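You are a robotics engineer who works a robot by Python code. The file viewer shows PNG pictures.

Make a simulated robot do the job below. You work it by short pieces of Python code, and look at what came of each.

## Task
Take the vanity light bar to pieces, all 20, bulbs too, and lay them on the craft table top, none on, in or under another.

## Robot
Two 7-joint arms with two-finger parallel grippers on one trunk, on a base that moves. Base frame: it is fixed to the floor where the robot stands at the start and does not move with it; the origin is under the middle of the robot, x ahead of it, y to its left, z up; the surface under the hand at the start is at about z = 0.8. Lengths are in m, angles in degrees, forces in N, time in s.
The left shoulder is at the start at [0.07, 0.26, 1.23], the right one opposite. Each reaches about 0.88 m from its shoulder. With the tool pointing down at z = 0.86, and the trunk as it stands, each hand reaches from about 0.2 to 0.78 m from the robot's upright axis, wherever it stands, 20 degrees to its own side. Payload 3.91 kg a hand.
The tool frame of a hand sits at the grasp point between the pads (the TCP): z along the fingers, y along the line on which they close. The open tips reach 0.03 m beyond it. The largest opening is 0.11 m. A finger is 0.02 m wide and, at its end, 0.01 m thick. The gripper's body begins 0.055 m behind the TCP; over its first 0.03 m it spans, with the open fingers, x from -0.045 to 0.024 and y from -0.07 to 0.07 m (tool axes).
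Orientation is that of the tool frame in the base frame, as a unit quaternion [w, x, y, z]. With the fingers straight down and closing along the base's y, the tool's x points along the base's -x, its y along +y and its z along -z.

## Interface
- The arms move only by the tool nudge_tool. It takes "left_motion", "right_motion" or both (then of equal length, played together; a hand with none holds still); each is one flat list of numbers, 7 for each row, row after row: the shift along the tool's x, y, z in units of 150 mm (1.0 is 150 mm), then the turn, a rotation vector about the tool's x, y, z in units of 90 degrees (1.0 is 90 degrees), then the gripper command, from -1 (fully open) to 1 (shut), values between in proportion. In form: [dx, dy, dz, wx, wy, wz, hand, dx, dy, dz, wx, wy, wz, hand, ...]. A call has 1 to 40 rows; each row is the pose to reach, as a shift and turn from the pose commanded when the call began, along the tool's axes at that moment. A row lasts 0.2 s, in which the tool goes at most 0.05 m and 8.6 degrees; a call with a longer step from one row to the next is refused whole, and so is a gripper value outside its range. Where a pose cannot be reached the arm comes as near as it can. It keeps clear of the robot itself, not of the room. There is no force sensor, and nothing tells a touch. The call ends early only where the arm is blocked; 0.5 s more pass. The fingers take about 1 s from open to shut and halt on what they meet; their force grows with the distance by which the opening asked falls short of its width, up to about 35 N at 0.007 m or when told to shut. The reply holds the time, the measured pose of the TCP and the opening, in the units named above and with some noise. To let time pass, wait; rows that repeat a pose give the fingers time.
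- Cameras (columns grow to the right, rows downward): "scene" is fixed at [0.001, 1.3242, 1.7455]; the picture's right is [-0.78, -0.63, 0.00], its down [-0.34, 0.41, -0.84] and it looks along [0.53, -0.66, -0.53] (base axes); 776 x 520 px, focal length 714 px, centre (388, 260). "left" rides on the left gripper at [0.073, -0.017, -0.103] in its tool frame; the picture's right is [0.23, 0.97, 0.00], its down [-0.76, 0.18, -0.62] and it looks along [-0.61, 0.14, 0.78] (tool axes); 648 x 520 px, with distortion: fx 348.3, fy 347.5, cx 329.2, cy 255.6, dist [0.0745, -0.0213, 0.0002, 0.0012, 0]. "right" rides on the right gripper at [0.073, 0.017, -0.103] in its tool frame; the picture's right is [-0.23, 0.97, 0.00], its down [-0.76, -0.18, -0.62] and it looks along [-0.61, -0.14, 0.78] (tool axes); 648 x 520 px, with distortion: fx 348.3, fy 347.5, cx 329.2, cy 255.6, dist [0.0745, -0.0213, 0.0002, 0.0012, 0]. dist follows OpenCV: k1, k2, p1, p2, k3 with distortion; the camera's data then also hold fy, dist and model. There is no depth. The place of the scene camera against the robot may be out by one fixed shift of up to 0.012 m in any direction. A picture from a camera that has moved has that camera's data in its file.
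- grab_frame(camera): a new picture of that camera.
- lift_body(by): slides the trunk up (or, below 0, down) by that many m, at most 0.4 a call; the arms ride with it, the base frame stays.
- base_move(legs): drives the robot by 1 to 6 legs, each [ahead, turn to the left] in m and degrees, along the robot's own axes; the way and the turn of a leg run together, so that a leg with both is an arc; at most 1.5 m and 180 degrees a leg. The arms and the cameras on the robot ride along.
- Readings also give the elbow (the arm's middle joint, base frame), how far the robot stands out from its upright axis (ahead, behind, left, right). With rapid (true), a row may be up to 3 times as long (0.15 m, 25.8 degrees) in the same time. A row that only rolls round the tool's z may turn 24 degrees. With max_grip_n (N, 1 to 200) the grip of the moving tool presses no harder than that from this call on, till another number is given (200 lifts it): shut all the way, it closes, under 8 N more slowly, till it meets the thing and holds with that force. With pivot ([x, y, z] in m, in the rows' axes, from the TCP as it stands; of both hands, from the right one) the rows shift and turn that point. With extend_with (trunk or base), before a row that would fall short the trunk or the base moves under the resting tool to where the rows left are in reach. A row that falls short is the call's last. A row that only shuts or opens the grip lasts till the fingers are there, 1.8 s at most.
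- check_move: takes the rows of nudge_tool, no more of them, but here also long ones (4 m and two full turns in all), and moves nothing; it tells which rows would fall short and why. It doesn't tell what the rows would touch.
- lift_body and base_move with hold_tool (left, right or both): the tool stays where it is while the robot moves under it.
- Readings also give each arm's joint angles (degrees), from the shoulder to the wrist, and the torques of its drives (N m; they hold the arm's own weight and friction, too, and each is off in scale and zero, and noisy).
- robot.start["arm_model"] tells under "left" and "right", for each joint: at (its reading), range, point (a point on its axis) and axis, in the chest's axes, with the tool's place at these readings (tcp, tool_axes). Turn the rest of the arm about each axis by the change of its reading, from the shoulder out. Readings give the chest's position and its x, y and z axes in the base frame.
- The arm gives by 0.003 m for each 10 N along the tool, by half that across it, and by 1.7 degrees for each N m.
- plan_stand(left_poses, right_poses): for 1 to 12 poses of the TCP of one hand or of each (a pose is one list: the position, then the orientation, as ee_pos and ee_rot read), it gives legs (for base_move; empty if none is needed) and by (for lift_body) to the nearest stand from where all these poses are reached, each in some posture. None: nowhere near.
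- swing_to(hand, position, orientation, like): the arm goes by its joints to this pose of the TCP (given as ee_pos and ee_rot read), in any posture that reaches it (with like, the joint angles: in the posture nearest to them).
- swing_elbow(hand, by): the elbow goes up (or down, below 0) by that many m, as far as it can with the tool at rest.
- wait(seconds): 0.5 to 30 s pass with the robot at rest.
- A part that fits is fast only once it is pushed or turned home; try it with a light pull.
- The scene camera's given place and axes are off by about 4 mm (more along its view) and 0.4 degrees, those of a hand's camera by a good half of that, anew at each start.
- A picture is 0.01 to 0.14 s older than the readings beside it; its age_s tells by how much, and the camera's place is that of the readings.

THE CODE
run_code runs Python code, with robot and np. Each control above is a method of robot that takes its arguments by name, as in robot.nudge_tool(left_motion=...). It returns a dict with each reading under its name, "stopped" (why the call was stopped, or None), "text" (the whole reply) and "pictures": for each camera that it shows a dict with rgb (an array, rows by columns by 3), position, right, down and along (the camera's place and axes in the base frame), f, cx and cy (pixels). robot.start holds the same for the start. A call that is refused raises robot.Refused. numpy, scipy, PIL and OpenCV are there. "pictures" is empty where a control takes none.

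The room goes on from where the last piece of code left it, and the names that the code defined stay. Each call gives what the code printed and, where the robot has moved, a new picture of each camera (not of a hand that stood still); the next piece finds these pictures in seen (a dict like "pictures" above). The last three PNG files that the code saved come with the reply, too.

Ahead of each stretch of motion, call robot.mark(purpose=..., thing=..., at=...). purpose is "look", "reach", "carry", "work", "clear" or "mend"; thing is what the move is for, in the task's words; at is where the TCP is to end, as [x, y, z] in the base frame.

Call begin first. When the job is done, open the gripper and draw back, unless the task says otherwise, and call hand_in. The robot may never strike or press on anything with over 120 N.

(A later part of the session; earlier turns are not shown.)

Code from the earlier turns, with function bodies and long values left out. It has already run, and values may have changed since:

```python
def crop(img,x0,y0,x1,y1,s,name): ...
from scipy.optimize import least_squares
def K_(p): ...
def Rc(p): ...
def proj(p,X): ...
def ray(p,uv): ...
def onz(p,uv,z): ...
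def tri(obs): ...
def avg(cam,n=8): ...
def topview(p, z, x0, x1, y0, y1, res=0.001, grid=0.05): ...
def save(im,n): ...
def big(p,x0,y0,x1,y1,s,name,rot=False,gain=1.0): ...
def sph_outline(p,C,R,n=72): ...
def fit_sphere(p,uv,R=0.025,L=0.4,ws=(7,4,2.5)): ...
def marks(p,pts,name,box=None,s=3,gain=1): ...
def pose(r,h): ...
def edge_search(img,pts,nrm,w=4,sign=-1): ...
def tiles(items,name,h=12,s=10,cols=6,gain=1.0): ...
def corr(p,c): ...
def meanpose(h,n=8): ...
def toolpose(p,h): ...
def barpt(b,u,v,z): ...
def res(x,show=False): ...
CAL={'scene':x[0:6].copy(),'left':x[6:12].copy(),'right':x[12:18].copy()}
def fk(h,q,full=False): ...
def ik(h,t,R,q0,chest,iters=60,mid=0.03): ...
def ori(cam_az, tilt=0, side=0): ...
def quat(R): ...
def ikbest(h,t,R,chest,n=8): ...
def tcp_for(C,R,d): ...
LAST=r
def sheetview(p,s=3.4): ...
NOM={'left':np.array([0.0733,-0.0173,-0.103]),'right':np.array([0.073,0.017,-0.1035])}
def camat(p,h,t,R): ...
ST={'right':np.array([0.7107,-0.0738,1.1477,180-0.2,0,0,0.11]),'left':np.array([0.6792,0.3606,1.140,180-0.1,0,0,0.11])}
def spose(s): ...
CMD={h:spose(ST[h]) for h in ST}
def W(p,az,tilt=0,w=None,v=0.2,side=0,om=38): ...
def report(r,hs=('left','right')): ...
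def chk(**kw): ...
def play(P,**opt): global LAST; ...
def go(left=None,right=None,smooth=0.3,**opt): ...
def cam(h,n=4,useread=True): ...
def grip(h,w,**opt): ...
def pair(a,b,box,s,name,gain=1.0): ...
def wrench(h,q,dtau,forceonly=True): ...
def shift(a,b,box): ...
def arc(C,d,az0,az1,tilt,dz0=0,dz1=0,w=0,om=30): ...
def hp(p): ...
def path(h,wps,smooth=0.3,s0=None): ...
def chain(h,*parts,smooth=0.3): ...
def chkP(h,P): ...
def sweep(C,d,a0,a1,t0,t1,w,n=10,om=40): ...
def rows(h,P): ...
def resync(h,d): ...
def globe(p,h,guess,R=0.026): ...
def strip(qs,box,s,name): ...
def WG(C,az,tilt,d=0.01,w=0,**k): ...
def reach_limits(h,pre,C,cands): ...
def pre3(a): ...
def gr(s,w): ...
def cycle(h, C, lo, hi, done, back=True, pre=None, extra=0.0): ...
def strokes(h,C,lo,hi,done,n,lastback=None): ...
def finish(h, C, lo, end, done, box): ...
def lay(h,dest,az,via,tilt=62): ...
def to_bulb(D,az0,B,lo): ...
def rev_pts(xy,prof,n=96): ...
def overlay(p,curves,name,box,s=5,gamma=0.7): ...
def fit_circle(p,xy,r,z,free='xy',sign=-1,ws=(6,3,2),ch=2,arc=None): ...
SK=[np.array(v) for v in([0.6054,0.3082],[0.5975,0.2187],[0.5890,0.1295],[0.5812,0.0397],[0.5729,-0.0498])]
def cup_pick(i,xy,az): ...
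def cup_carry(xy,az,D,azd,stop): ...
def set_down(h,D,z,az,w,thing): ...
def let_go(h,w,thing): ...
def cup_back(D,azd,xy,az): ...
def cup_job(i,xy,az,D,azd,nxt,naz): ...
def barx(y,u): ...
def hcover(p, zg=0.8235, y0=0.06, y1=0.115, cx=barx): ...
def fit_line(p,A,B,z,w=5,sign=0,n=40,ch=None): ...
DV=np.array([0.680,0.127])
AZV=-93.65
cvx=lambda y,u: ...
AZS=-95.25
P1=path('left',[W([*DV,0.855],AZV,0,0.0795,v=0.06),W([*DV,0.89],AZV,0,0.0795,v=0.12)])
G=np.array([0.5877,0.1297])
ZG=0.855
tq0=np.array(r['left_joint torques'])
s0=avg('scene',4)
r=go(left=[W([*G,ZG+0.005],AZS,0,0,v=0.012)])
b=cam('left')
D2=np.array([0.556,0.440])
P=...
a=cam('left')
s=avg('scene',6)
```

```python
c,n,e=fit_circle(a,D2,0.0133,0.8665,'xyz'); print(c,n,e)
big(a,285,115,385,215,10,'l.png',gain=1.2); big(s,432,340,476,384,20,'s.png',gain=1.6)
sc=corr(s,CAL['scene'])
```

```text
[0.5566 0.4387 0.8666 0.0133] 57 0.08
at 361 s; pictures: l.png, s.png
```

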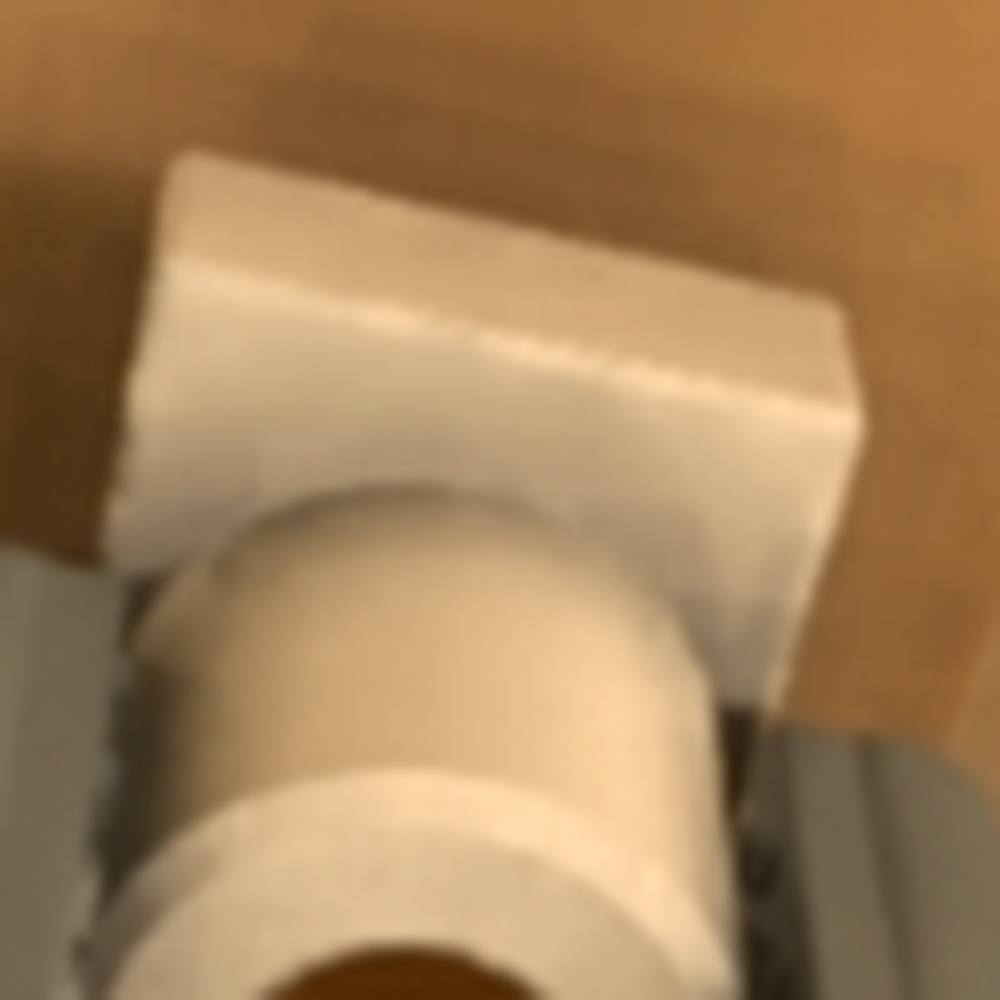

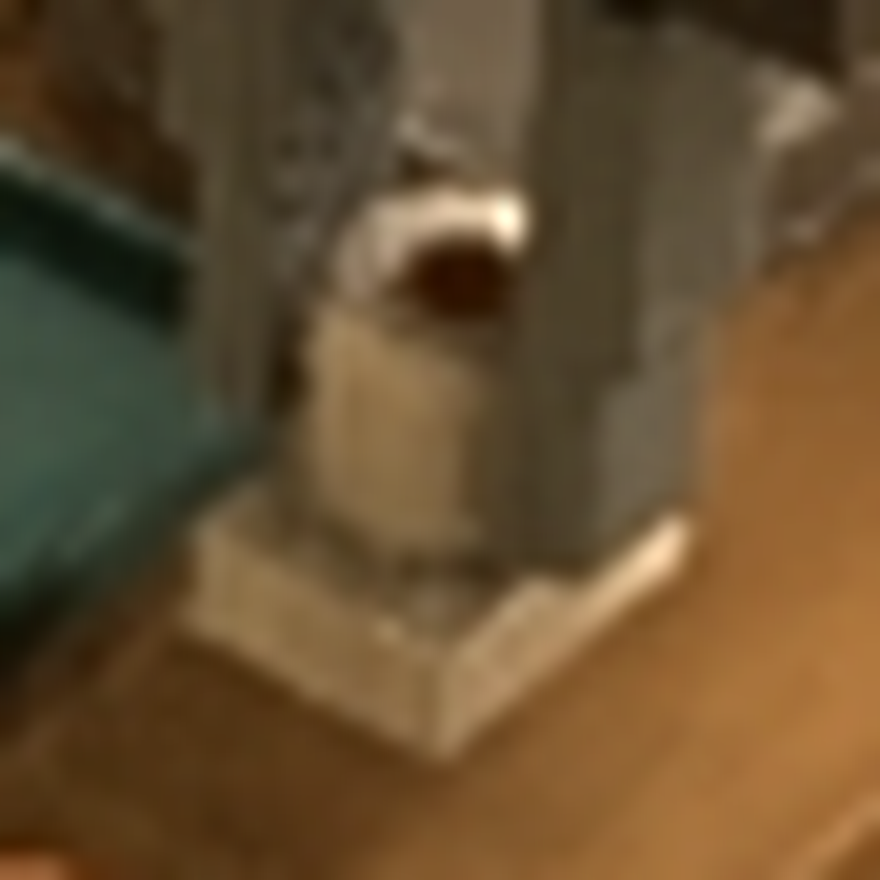

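```python
def L(u,v): return (285+u/10-.5,115+v/10-.5)
def Sx_(u,v): return (432+u/20-.5,340+v/20-.5)
def boxpts(v):
    cx,cy,yaw,ha,hb,z0,z1=v[:7]; ex=np.array([np.cos(np.radians(yaw)),np.sin(np.radians(yaw))]); ey=np.array([-ex[1],ex[0]])
    return lambda i,j,z: np.r_[np.array([cx,cy])+i*hb*ex+j*ha*ey,(z0,z1)[z]]
obsL=[((1,-1,0),L(178,148)),((-1,-1,0),L(840,300)),((1,-1,1),L(155,262)),((-1,-1,1),L(868,420))]
obsS=[((1,1,0),Sx_(188,622)),((-1,1,0),Sx_(440,765)),((1,1,1),Sx_(192,530)),((-1,1,1),Sx_(435,665)),((-1,-1,0),Sx_(695,562))]
def res(v):
    B=boxpts(v); o=[]
    for k,uv in obsL: o+=list((proj(a,B(*k))[0]-uv)/0.4)
    for k,uv in obsS: o+=list((proj(sc,B(*k))[0]-uv+v[7:9])/0.4)
    o+=[(v[0]-c[0])/0.0003,(v[1]-c[1])/0.0003]
    o+=list((proj(sc,c[:3])[0]-np.array(Sx_(455,272))+v[7:9])/0.4)
    # barrel foot point (nearest to the camera)
    Q=onz(a,np.array([L(420,478)]),v[6])[0]; o.append((np.hypot(*(Q[:2]-c[:2]))-0.0135)/0.0003)
    return np.array(o)
so=least_squares(res,[*c[:2],-2.3,0.02,0.016,0.828,0.838,0,0],x_scale=[1e-3,1e-3,1,1e-3,1e-3,1e-3,1e-3,1,1]); print(np.round(so.x,4),np.round(so.fun,1))
print('height',c[2]-so.x[5])
print(onz(a,np.array([[308,18],[445,15],[383,180],[255,100],[247,200]]),0.80))
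```

```text
[ 0.5565  0.439  -1.8075  0.0197  0.0146  0.829   0.8418 -1.018   1.5162] [-0.5 -0.3  0.4 -0.1  0.4 -0.2 -0.   0.2  0.3  0.6 -0.4 -0.3  0.5 -0.6  1.1 -0.6 -1.9 -0.9 -0.2  1.1  0.4  1.9 -0.9]
height 0.03753589971683102
[[0.5748 0.384  0.8   ]
 [0.5195 0.3726 0.8   ]
 [0.5227 0.4481 0.8   ]
 [0.5947 0.4201 0.8   ]
 [0.5963 0.4756 0.8   ]]
at 361 s; pictures: none, as the robot has not moved
```

```python
a,b=set_down('left',D2,0.8455,-92.3,0.038,'socket')
print(fit_circle(a,D2,0.0133,0.8375,'xyz'),fit_circle(b,D2,0.0133,0.8375,'xyz'))
pair(a,b,(200,60,450,320),3,'l.png')
```

```text
5 rows: every row is in reach
left at [0.5556 0.4412 0.8493] err mm [-0.4  1.2  3.8] deg [-0.  -0.2  0.2] w 0.0261 q [  91.   63. -124.  111.  -59.  -11. -137.] tq [15.61, 0.2, 4.56, -0.97, 0.22, -0.13, 0.34] elb [0.42 0.58 1.24]
t 362.7 chest [0.1547, -0.0005, 1.2525] stopped None
  offs mm: reading [-0.4  1.2  3.8] cam [-1.3 -0.7  3. ]
left at [0.5568 0.4403 0.8447] err mm [ 0.8  0.3 -0.8] deg [-0.  -0.2  0.2] w 0.0379 q [  91.   63. -124.  111.  -58.  -11. -137.] tq [17.43, -0.33, 6.4, 0.06, -0.23, 0.04, 0.31] elb [0.42 0.58 1.24]
t 364.1 chest [0.155, -0.0007, 1.2518] stopped None
  offs mm: reading [ 0.8  0.3 -0.8] cam [-0.2 -2.6  0.7]
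F change [-1.8559  0.0085 10.0664] part shift [1.11 4.83 0.9 ]
(array([0.5556, 0.4389, 0.8391, 0.0133]), np.int64(59), 0.06) (array([0.556 , 0.4381, 0.8399, 0.0133]), np.int64(72), 0.06)
at 364 s; pictures: scene, left, l.png
```

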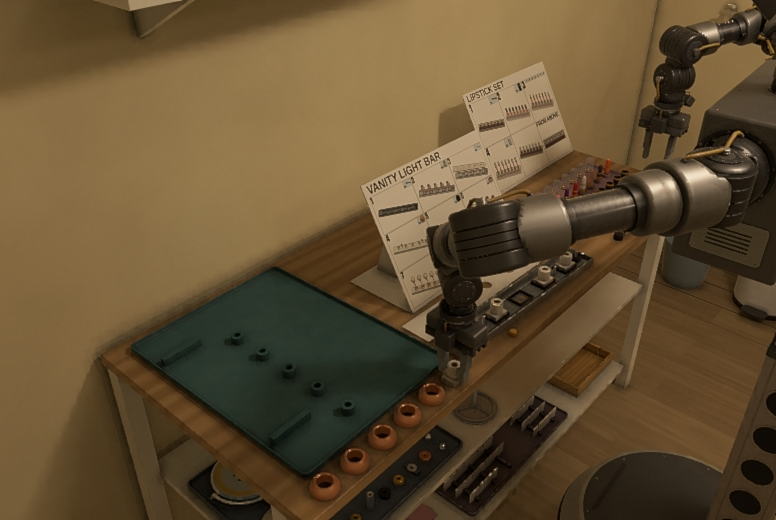

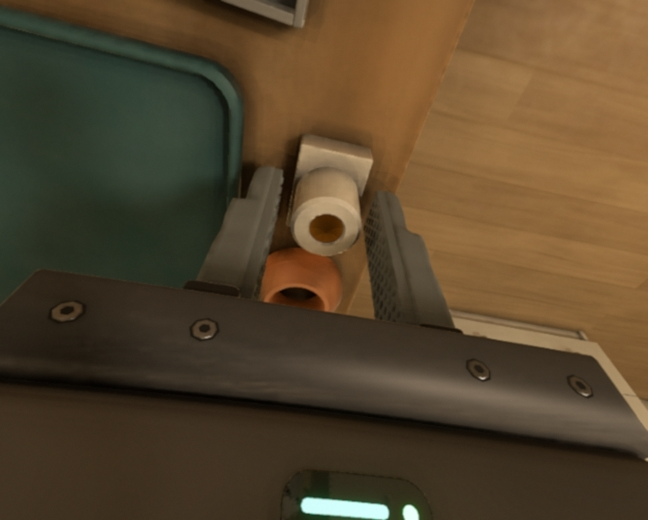

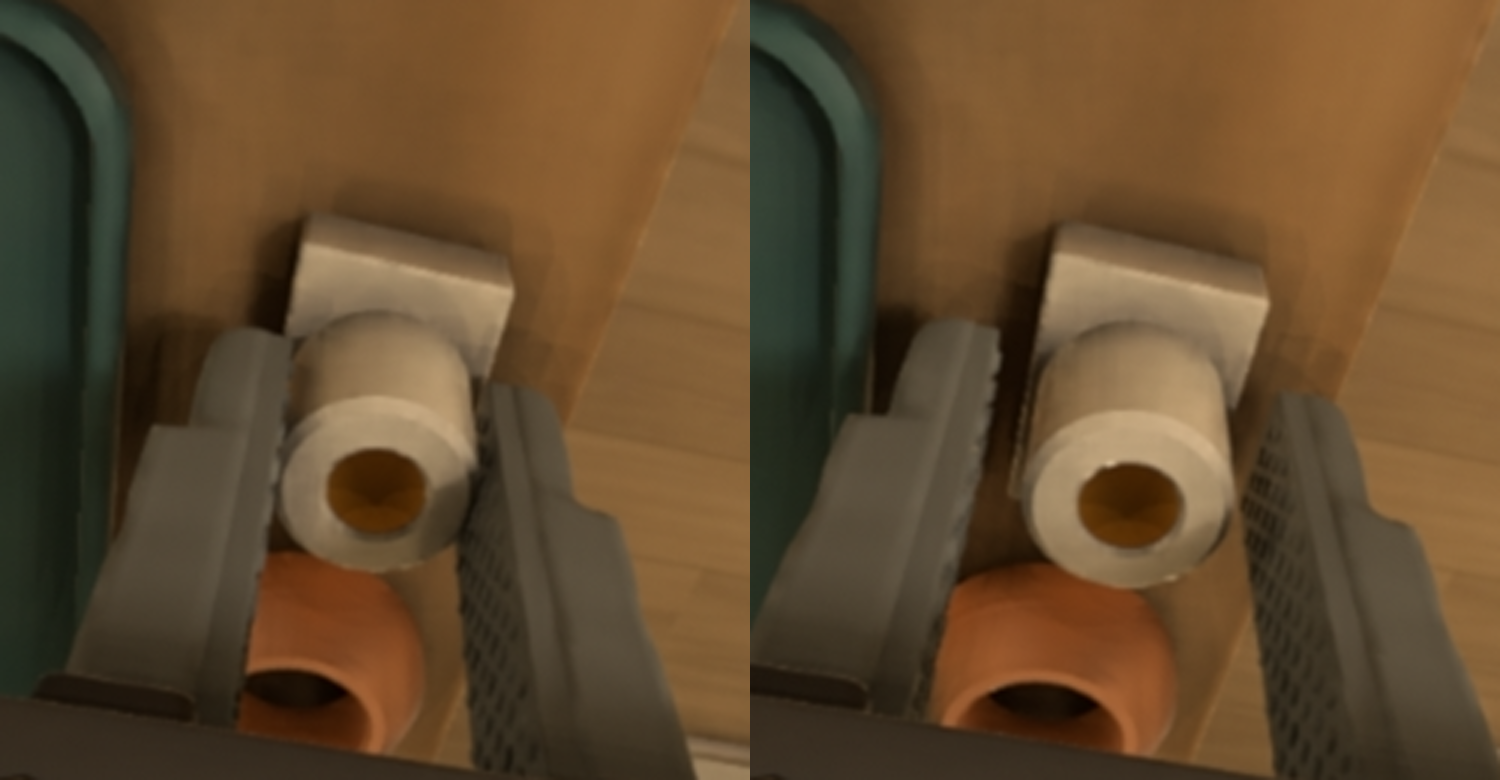

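```python
def over_socket(h,i,az,zup=0.892):
    p0=ST[h][:3].copy(); az0=ST[h][3]
    robot.mark(purpose='reach',thing='socket',at=[*SK[i][:2],0.862])
    P=path(h,[W([*p0[:2],0.882],az0,0,0.038,v=0.1),W([*(p0[:2]*0.8+0.2*SK[i][:2]),zup+0.003],az0*0.8+0.2*az,0,0.04,v=0.16),W([*SK[i][:2],zup],az,0,0.042,v=0.18)]); assert chkP(h,P); play({h:P})
    a=cam(h); c=fit_circle(a,SK[i][:2],0.0133,0.8465,'xyz'); c2=fit_circle(a,SK[i][:2],0.0133,0.8465,'xy'); print(c,c2)
    return a,c2[0]
a,c=over_socket('left',0,AZS)
big(a,0,0,648,400,2,'l.png')
```

```text
8 rows: every row is in reach
left at [0.6045 0.3086 0.8924] err mm [-0.9  0.4  0.4] deg [ 0.   0.2 -0. ] w 0.0421 q [  93.   44. -116.  114.  -67.   -8. -117.] tq [22.27, -0.12, 7.06, 0.38, -0.17, 0.14, 0.26] elb [0.52 0.5  1.26]
t 366.4 chest [0.1551, -0.0005, 1.2518] stopped None
  offs mm: reading [-0.9  0.4  0.4] cam [-1.5 -0.1  0.5]
(array([0.6063, 0.3084, 0.8463, 0.0133]), np.int64(79), 0.04) (array([0.6064, 0.3083, 0.8465, 0.0133]), np.int64(80), 0.06)
at 366 s; pictures: scene, left, l.png
```

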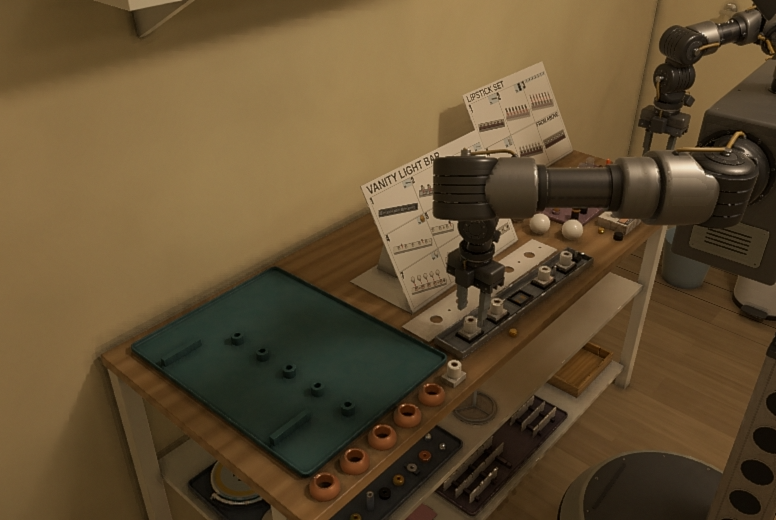

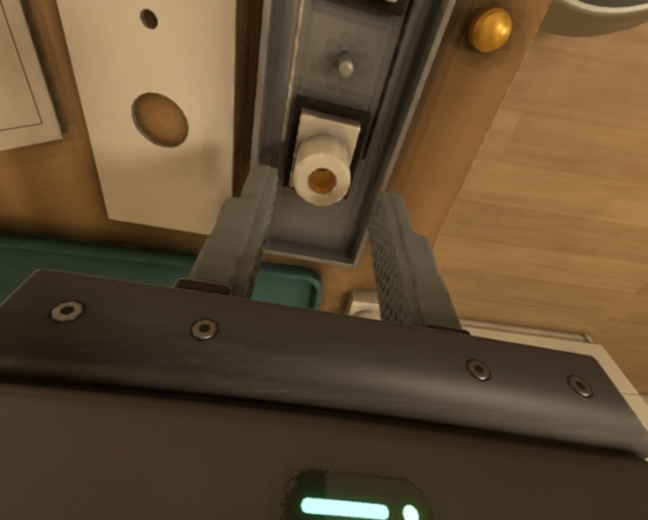

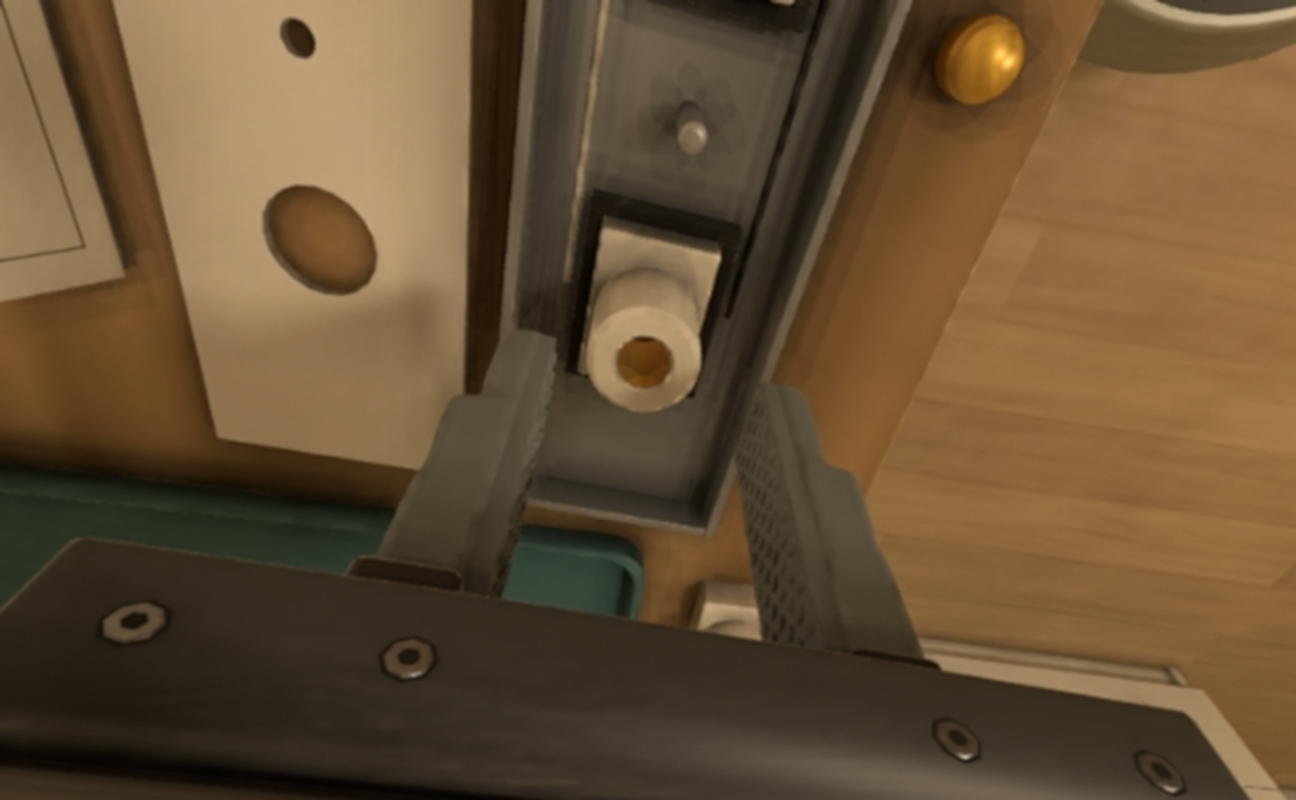

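```python
im=topview(a,0.80,0.49,0.76,0.19,0.47,res=0.0003,grid=0.02); save(im,'t.png')
print('edge',onz(a,np.array([[548,5],[500,105],[470,170],[437,240]]),0.80))
print('pan rim',onz(a,np.array([[455,2],[420,95],[388,180],[355,266]]),0.8205))
```

```text
edge [[0.5153 0.2349 0.8   ]
 [0.5169 0.2767 0.8   ]
 [0.5177 0.3132 0.8   ]
 [0.5197 0.3652 0.8   ]]
pan rim [[0.5622 0.2382 0.8205]
 [0.5653 0.2725 0.8205]
 [0.5692 0.316  0.8205]
 [0.5756 0.3792 0.8205]]
at 366 s; pictures: t.png
```

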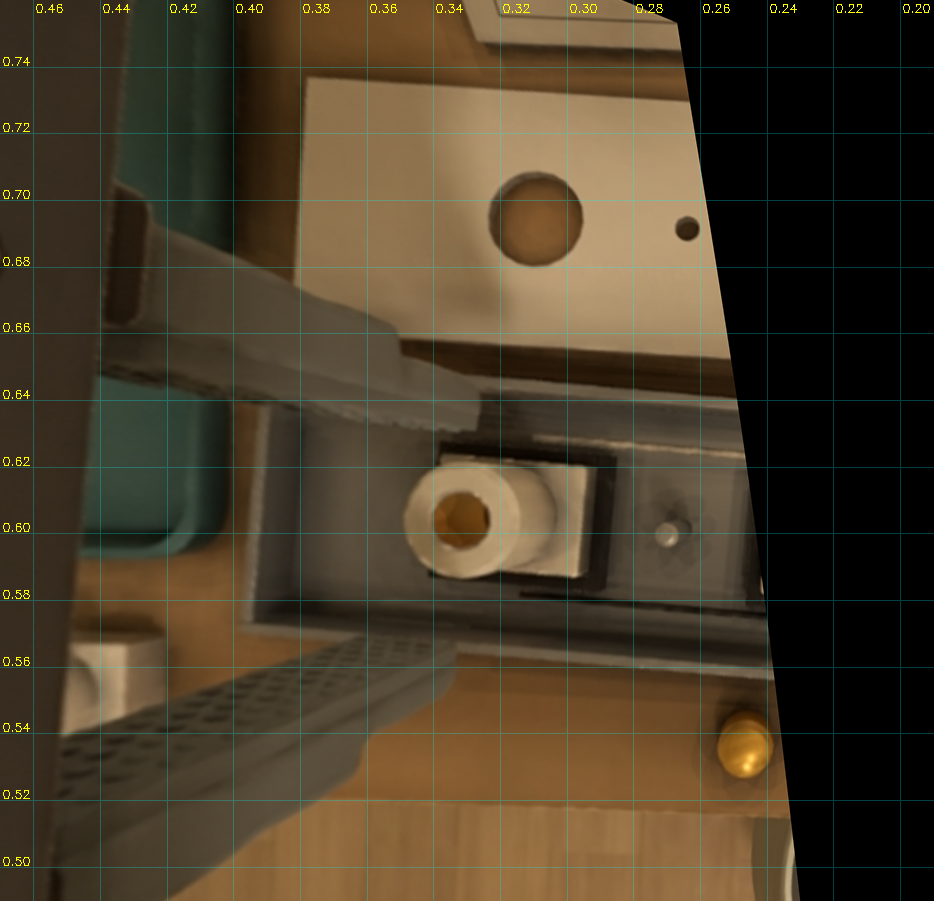

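```python
ZG=0.861
def take_socket(h,G,az):
    robot.mark(purpose='reach',thing='socket',at=[*G,ZG])
    P=path(h,[W([*G,ZG],az,0,0.038,v=0.08)]); assert chkP(h,P); play({h:P})
    r=grip(h,0,max_grip_n=20); tq0=np.array(r[h+'_joint torques']); assert abs(r[h+'_grip_width']-0.0262)<0.0015
    a=cam(h); s0=avg('scene',4)
    robot.mark(purpose='work',thing='socket',at=[*G,ZG+0.008])
    r=play({h:path(h,[W([*G,ZG+0.008],az,0,0,v=0.018)])})
    print('F',wrench(h,r[h+'_joint angles'],np.array(r[h+'_joint torques'])-tq0)[0])
    b=cam(h); s=avg('scene',4)
    print('socket',shift(a,b,(305,195,350,250)),'pan',shift(a,b,(290,20,400,110)))
    pair(a,b,(150,0,520,330),2.1,'l.png'); pair(s0,s,(430,230,600,370),4.5,'s.png')
    return a,b,s0,s
G=np.array([0.6075,0.3083]); a,b,s0,s=take_socket('left',G,AZS)
```

```text
4 rows: every row is in reach
left at [0.6068 0.3099 0.8625] err mm [-0.7  1.6  1.5] deg [ 0.1  0.2 -0. ] w 0.0381 q [  89.   43. -117.  110.  -64.  -10. -120.] tq [21.98, 1.0, 6.17, 0.39, -0.23, 0.04, 0.27] elb [0.52 0.5  1.23]
t 367.5 chest [0.1553, -0.0005, 1.2518] stopped None
left at [0.6065 0.3098 0.8626] err mm [-1.   1.5  1.6] deg [ 0.   0.2 -0. ] w 0.0264 q [  89.   43. -117.  110.  -64.  -10. -120.] tq [22.46, 0.22, 6.39, -0.33, -0.18, 0.26, 0.18] elb [0.52 0.5  1.23]
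t 368.7 chest [0.1552, -0.0006, 1.2518] stopped None
  offs mm: reading [-1.   1.5  1.6] cam [-0.5 -0.1 -0.3]
left at [0.6073 0.3088 0.8691] err mm [-0.2  0.5  0.1] deg [ 0.   0.2 -0. ] w 0.0264 q [  90.   43. -116.  111.  -65.   -9. -120.] tq [22.33, 0.76, 6.45, -0.37, -0.33, 0.37, 0.26] elb [0.52 0.5  1.24]
t 369.9 chest [0.1553, -0.0006, 1.2518] stopped None
F [-0.6279  0.4158  0.7951]
  offs mm: reading [-0.2  0.5  0.1] cam [0.1 0.1 0.4]
socket [-0.11 -0.08  1.  ] pan [ 3.16 -4.87  0.89]
at 370 s; pictures: scene, left, l.png, s.png
```

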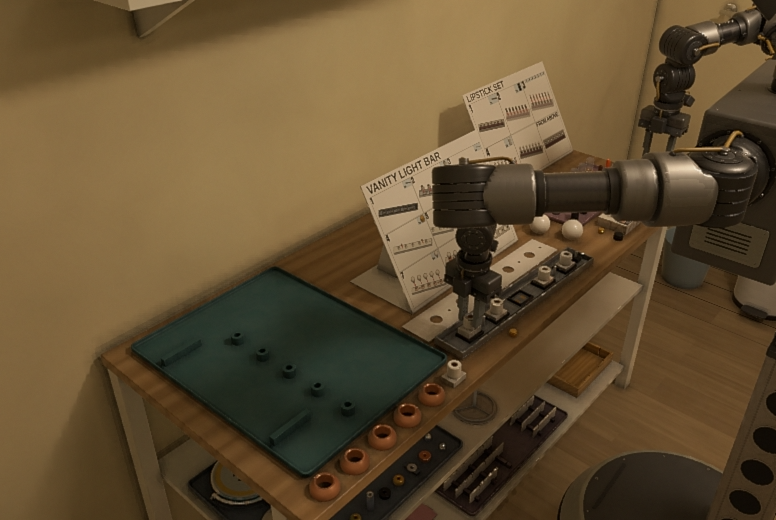

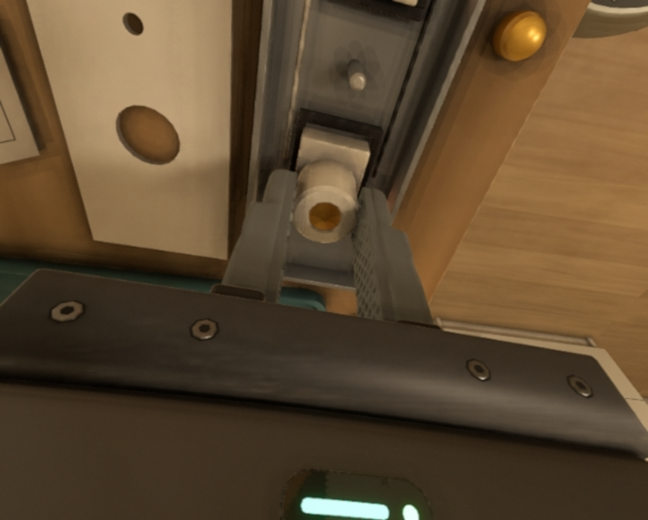

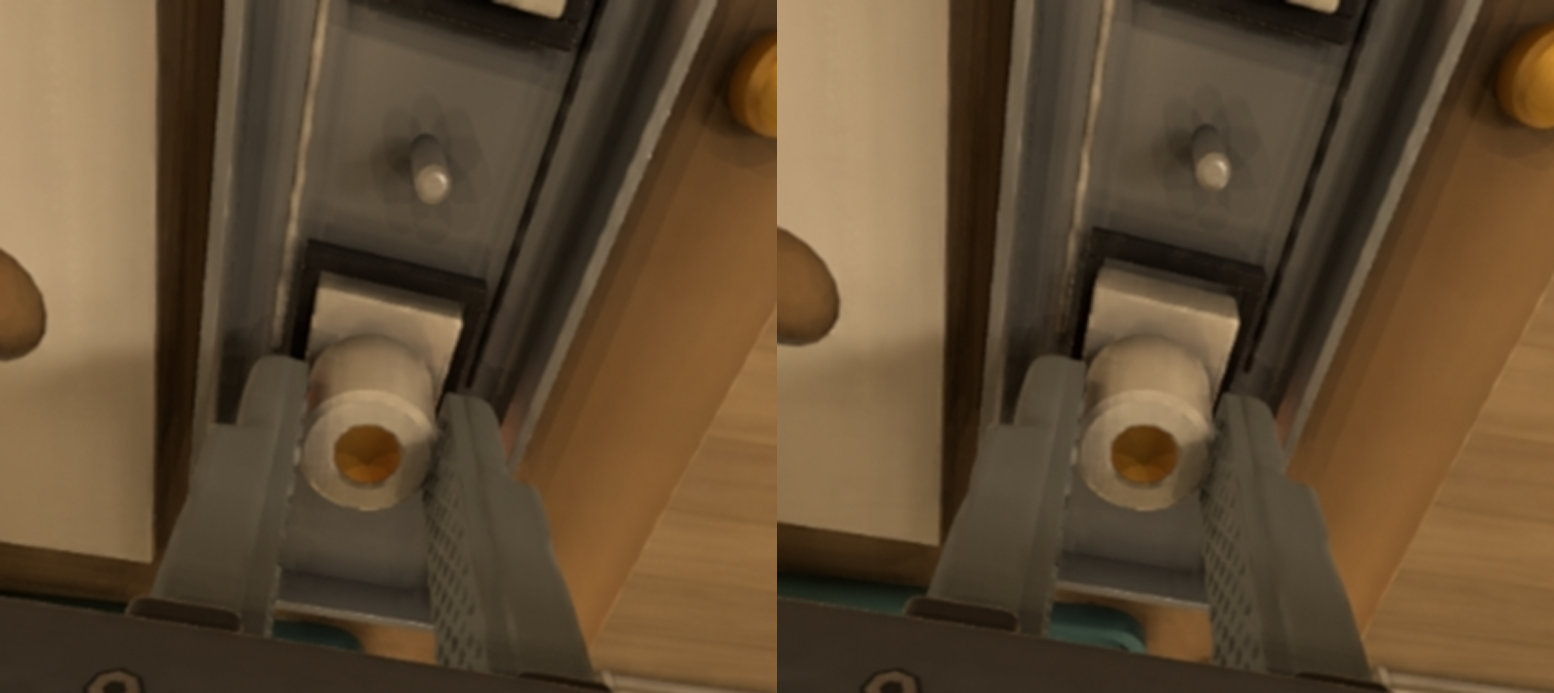

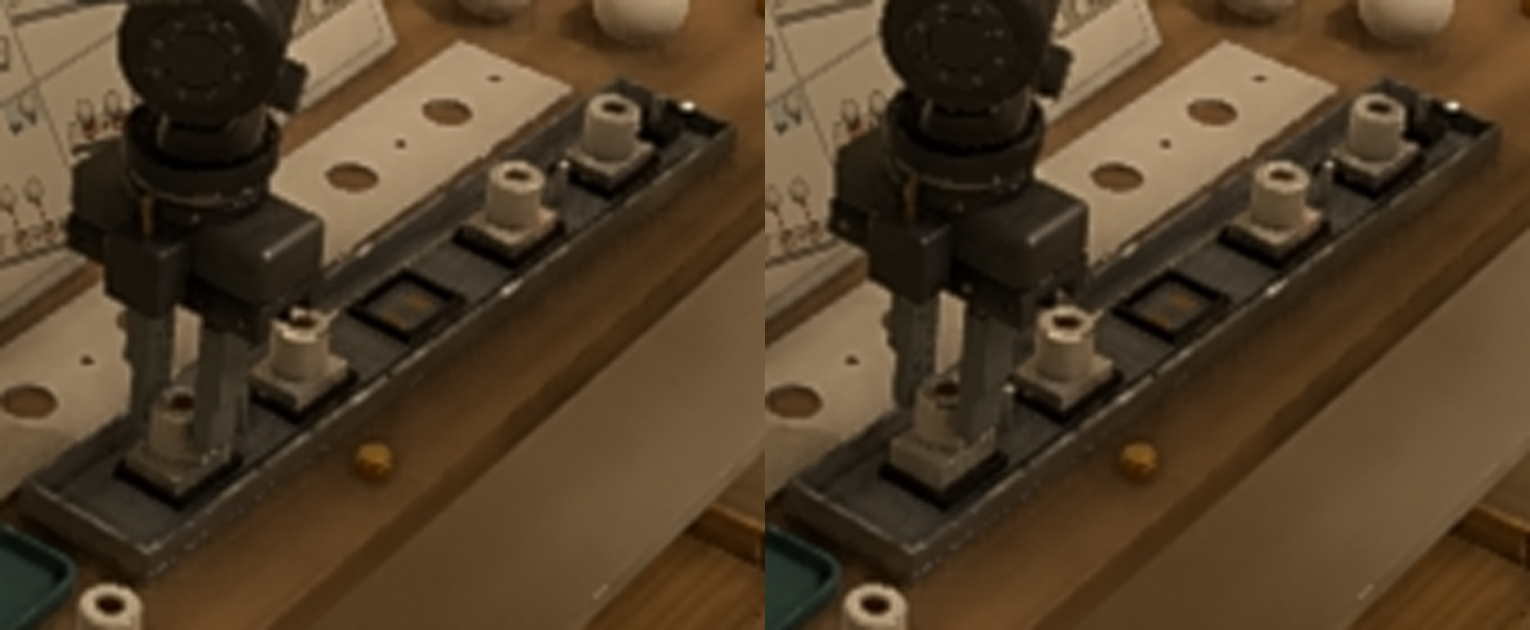

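```python
def put_socket(h,G,azg,D,az,zc=0.892,via=None):
    zp=ZG-0.0068
    robot.mark(purpose='carry',thing='socket',at=[*D,zp])
    wp=[W([*G,zc],azg,0,0,v=0.08)]+(via or [])+[W([*D,zc],az,0,0,v=0.14),W([*D,zp+0.022],az,0,0,v=0.06),W([*D,zp+0.005],az,0,0,v=0.05),W([*D,zp],az,0,0,v=0.02)]
    P=path(h,wp); assert chkP(h,P); play({h:P})
    a,b=let_go(h,0.036,'socket')
    print(fit_circle(b,D,0.0133,0.8398,'xyz'))
    pair(a,b,(180,30,480,320),2.6,'l.png'); return a,b
D0=np.array([0.548,0.374]); a,b=put_socket('left',G,AZS,D0,-93.7)
```

```text
11 rows: every row is in reach
left at [0.547  0.3742 0.8556] err mm [-1.   0.2  1.4] deg [-0.2  0.  -0.2] w 0.0264 q [  89.   56. -121.  119.  -62.  -15. -125.] tq [16.2, 1.5, 4.72, 0.94, -0.49, 0.06, 0.32] elb [0.46 0.56 1.23]
t 372.4 chest [0.1541, -0.0013, 1.2497] stopped None
  offs mm: reading [-1.   0.2  1.4] cam [-0.8  0.   0.8]
left at [0.5482 0.3753 0.8545] err mm [0.2 1.3 0.3] deg [-0.1 -0.1 -0.2] w 0.036 q [  89.   56. -121.  119.  -62.  -15. -125.] tq [19.01, -0.04, 5.73, 1.12, -0.4, 0.21, 0.37] elb [0.45 0.56 1.23]
t 373.2 chest [0.1544, -0.0012, 1.2496] stopped None
  offs mm: reading [0.2 1.3 0.3] cam [-0.5  0.2 -0.9]
F change [-0.1072 -0.762   6.117 ] part shift [-0.13  0.84  0.91]
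(array([0.5483, 0.3736, 0.8403, 0.0133]), np.int64(71), 0.05)
at 373 s; pictures: scene, left, l.png
```

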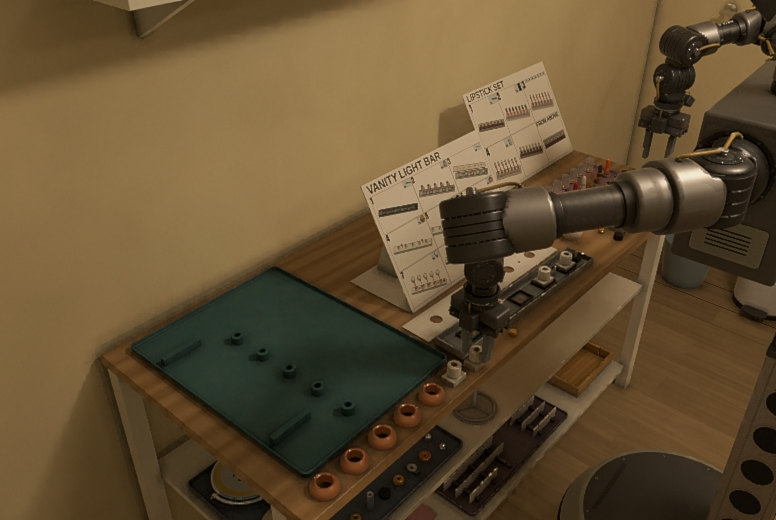

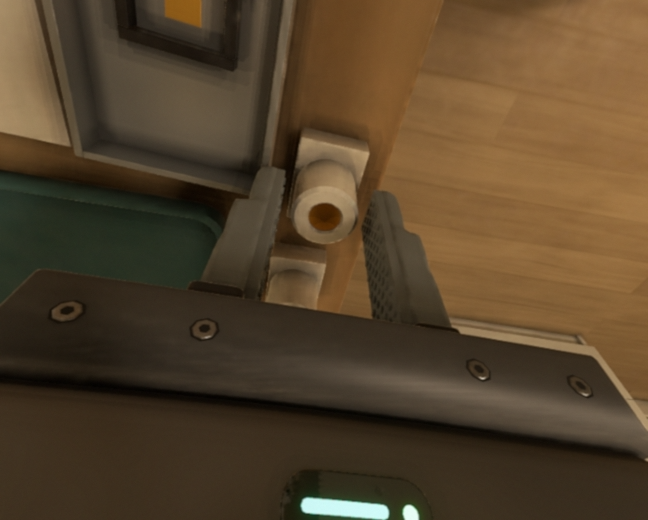

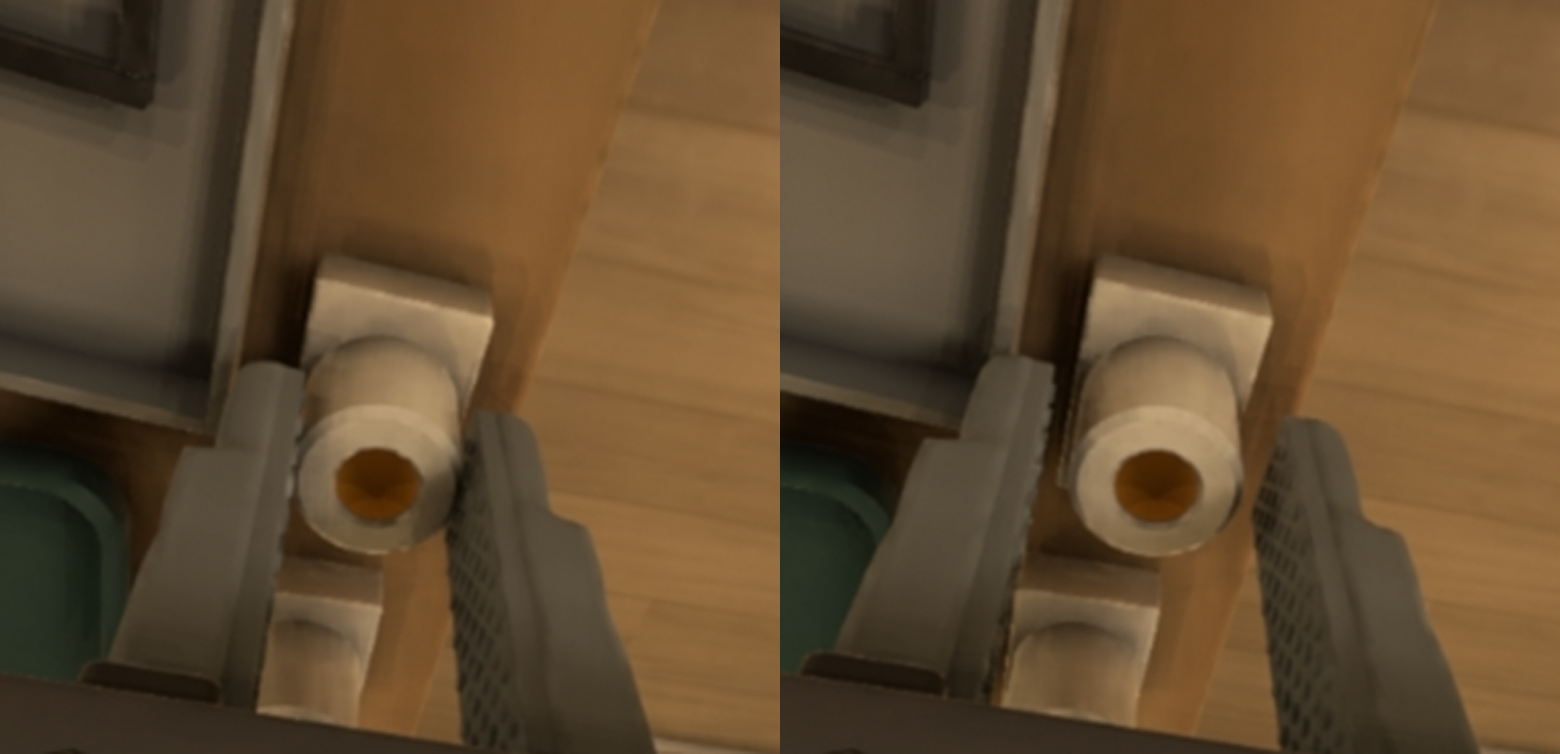

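```python
def lift_socket(h,G,az,zc=0.897):
    robot.mark(purpose='reach',thing='socket',at=[*G,ZG])
    P=path(h,[W([*G,ZG],az,0,0.038,v=0.08)]); assert chkP(h,P); play({h:P})
    r=grip(h,0,max_grip_n=20); tq0=np.array(r[h+'_joint torques']); assert abs(r[h+'_grip_width']-0.0262)<0.0015
    a=cam(h); s0=avg('scene',4)
    robot.mark(purpose='work',thing='socket',at=[*G,zc])
    r=play({h:path(h,[W([*G,ZG+0.008],az,0,0,v=0.018),W([*G,zc],az,0,0,v=0.07)])})
    print('F',wrench(h,r[h+'_joint angles'],np.array(r[h+'_joint torques'])-tq0)[0])
    b=cam(h); s=avg('scene',4)
    print('socket',shift(a,b,(305,195,350,250)))
    pair(a,b,(150,0,520,330),2.1,'l.png'); pair(s0,s,(430,230,600,370),4.5,'s.png')
    return a,b,s0,s
def hand_off(h,p):
    return (np.array(p['position'])-CMD[h][1].apply(NOM[h])-CMD[h][0])
a,c=over_socket('left',1,AZS)
off=(pose(LAST,'left')[0]-CMD['left'][0]); print(off, hand_off('left',a))
G=c[:2]+np.array([0.0004,0])-hand_off('left',a)[:2]*np.array([1,0.5]); print(G); assert np.linalg.norm(G-SK[1][:2])<0.003
a,b,s0,s=lift_socket('left',G,AZS)
```

```text
8 rows: every row is in reach
left at [0.5993 0.2197 0.8923] err mm [1.8 1.  0.3] deg [ 0.2  0.1 -0. ] w 0.0409 q [  91.   32. -113.  116.  -70.   -8. -103.] tq [22.74, 1.57, 6.64, 0.14, -0.2, 0.12, 0.22] elb [0.56 0.43 1.24]
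t 375.2 chest [0.1544, -0.0013, 1.2496] stopped None
  offs mm: reading [1.8 1.  0.3] cam [0.5 0.6 0.2]
(array([0.598 , 0.2174, 0.8468, 0.0133]), np.int64(67), 0.05) (array([0.598 , 0.2176, 0.8465, 0.0133]), np.int64(68), 0.06)
[0.0018 0.001  0.0003] [-0.0011  0.0008 -0.0002]
[0.5995 0.2172]
4 rows: every row is in reach
left at [0.6001 0.2178 0.8627] err mm [0.6 0.6 1.7] deg [ 0.2 -0.  -0. ] w 0.0379 q [  89.   30. -116.  113.  -66.  -11. -105.] tq [22.82, 0.73, 6.27, 0.08, -0.17, 0.16, 0.22] elb [0.56 0.43 1.23]
t 376.5 chest [0.1556, -0.0003, 1.2479] stopped None
left at [0.5975 0.2184 0.8612] err mm [-2.   1.2  0.2] deg [-0.2  0.2  0.1] w 0.026 q [  88.   30. -116.  113.  -66.  -11. -105.] tq [24.11, -0.09, 7.09, 0.15, 0.12, -0.2, 0.39] elb [0.56 0.43 1.22]
t 378.3 chest [0.1552, 0.0001, 1.2479] stopped None
  offs mm: reading [-2.   1.2  0.2] cam [-2.   0.   0.6]
left at [0.6002 0.2178 0.8995] err mm [0.7 0.6 2.5] deg [-0.2  0.1  0.1] w 0.026 q [  93.   31. -114.  116.  -69.   -7. -102.] tq [22.66, -0.06, 6.1, -0.75, -0.28, 0.3, 0.27] elb [0.57 0.44 1.25]
t 379.7 chest [0.1557, -0.0003, 1.2479] stopped None
F [-1.7326  1.2294 -2.1927]
  offs mm: reading [0.7 0.6 2.5] cam [-0.8 -1.5  2.6]
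socket [ 0.34 -0.27  0.91]
at 380 s; pictures: scene, left, l.png, s.png
```

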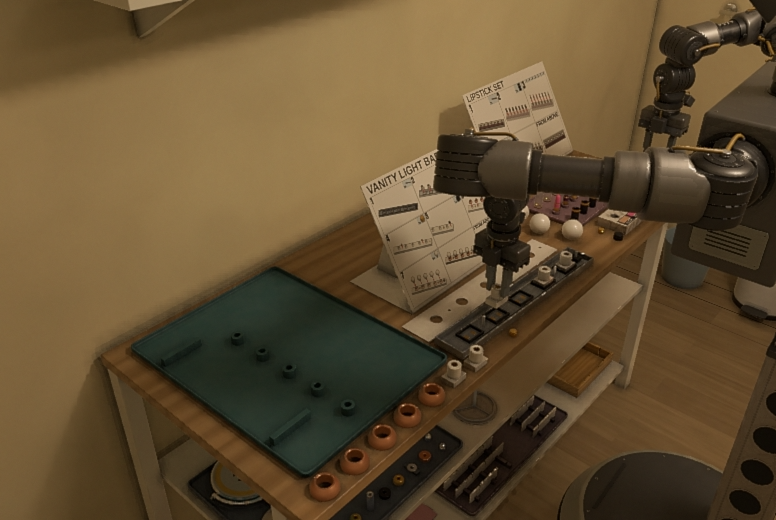

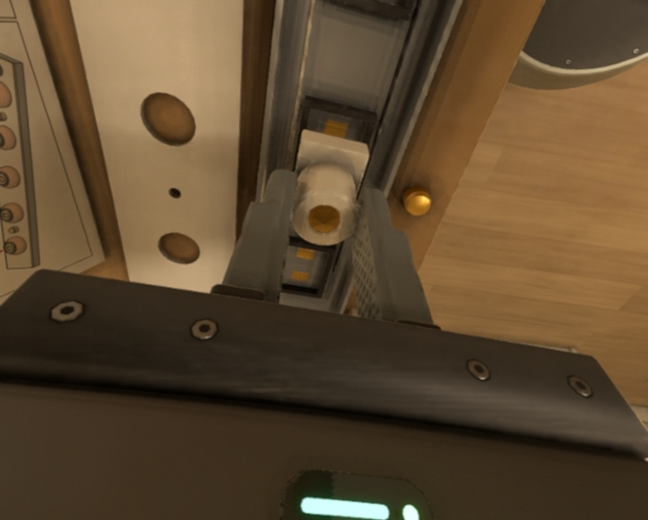

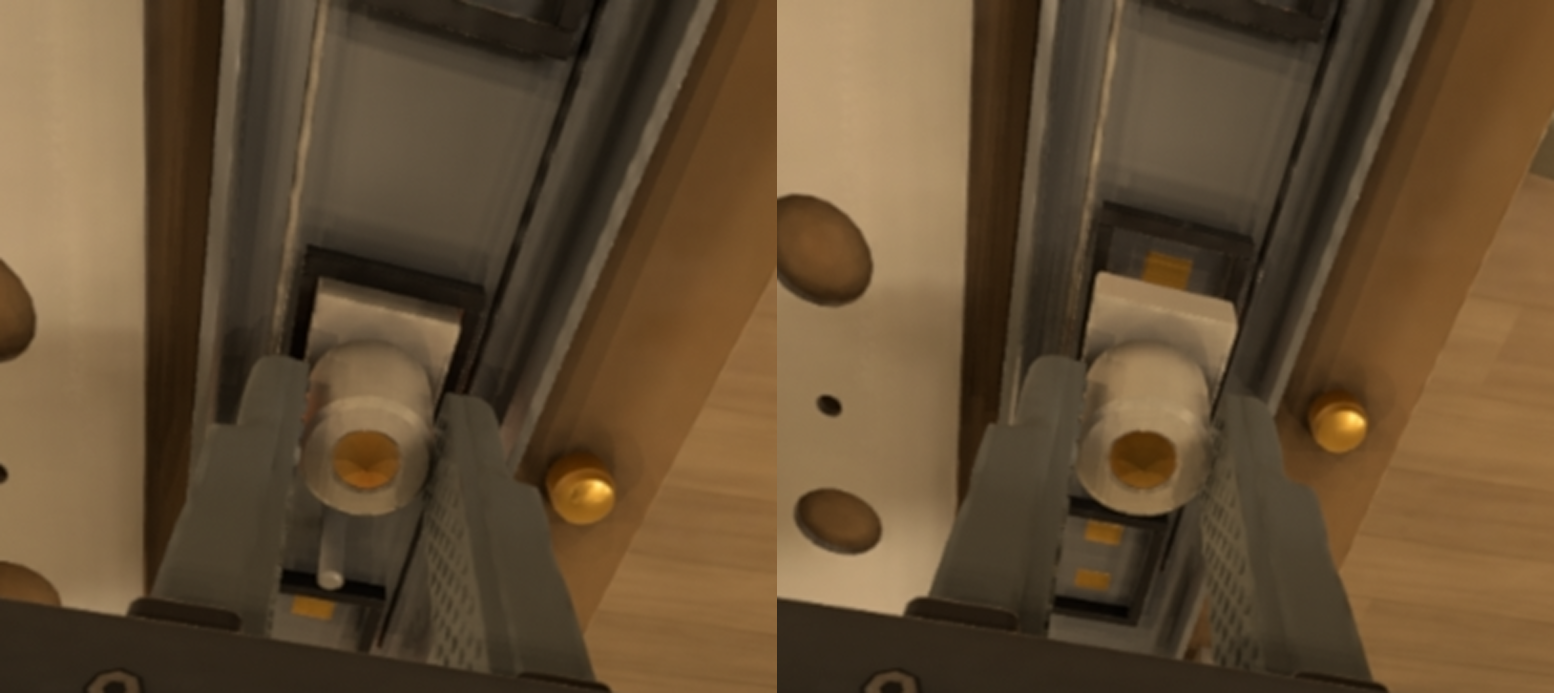

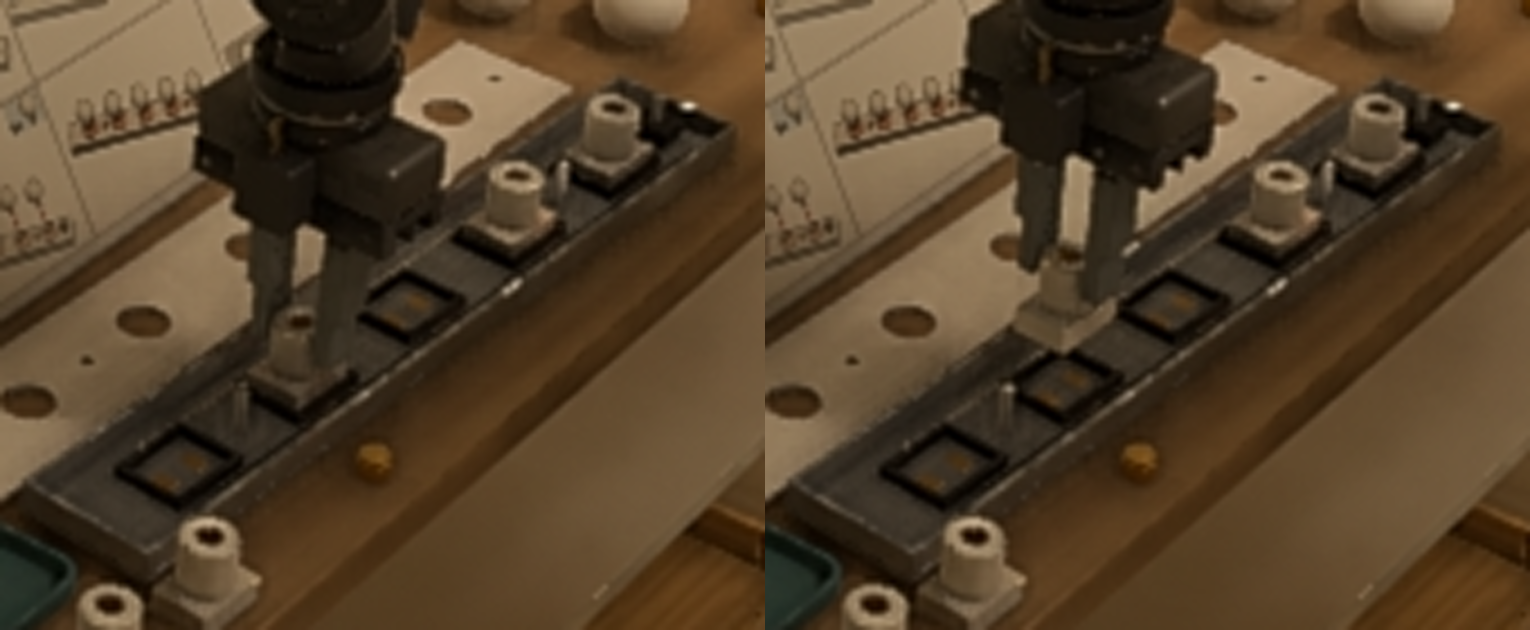

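```python
def put_socket2(h,D,az,zc=0.897,via=None):
    zp=ZG-0.0066
    robot.mark(purpose='carry',thing='socket',at=[*D,zp])
    wp=(via or [])+[W([*D,zc],az,0,0,v=0.14),W([*D,zp+0.022],az,0,0,v=0.06),W([*D,zp+0.005],az,0,0,v=0.05),W([*D,zp],az,0,0,v=0.02)]
    P=path(h,wp); assert chkP(h,P); play({h:P})
    a,b=let_go(h,0.036,'socket')
    print(fit_circle(b,D,0.0133,0.8398,'xyz'))
    pair(a,b,(180,30,480,320),2.6,'l.png'); return a,b
D1=np.array([0.5432,0.310]); a,b=put_socket2('left',D1,-93.7)
```

```text
11 rows: every row is in reach
left at [0.543  0.3105 0.855 ] err mm [-0.2  0.5  0.6] deg [-0.1  0.1  0.1] w 0.026 q [  87.   47. -118.  123.  -65.  -18. -111.] tq [18.7, 0.56, 4.78, 0.88, -0.22, 0.09, 0.34] elb [0.5  0.52 1.22]
t 382.2 chest [0.1557, -0.0002, 1.2525] stopped None
  offs mm: reading [-0.2  0.5  0.6] cam [-1.1 -0.3  1.5]
left at [0.5437 0.311  0.8547] err mm [0.5 1.  0.3] deg [-0.1 -0.1  0.1] w 0.0357 q [  87.   47. -118.  123.  -64.  -18. -111.] tq [20.04, 1.51, 6.19, 1.36, -0.38, 0.24, 0.31] elb [0.5  0.52 1.22]
t 383.0 chest [0.1559, -0.0, 1.2525] stopped None
  offs mm: reading [0.5 1.  0.3] cam [-0.3 -0.5 -0. ]
F change [-0.8166  0.5113  6.9264] part shift [0.51 1.64 0.89]
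(array([0.5433, 0.3107, 0.8409, 0.0133]), np.int64(54), 0.05)
at 383 s; pictures: scene, left, l.png
```

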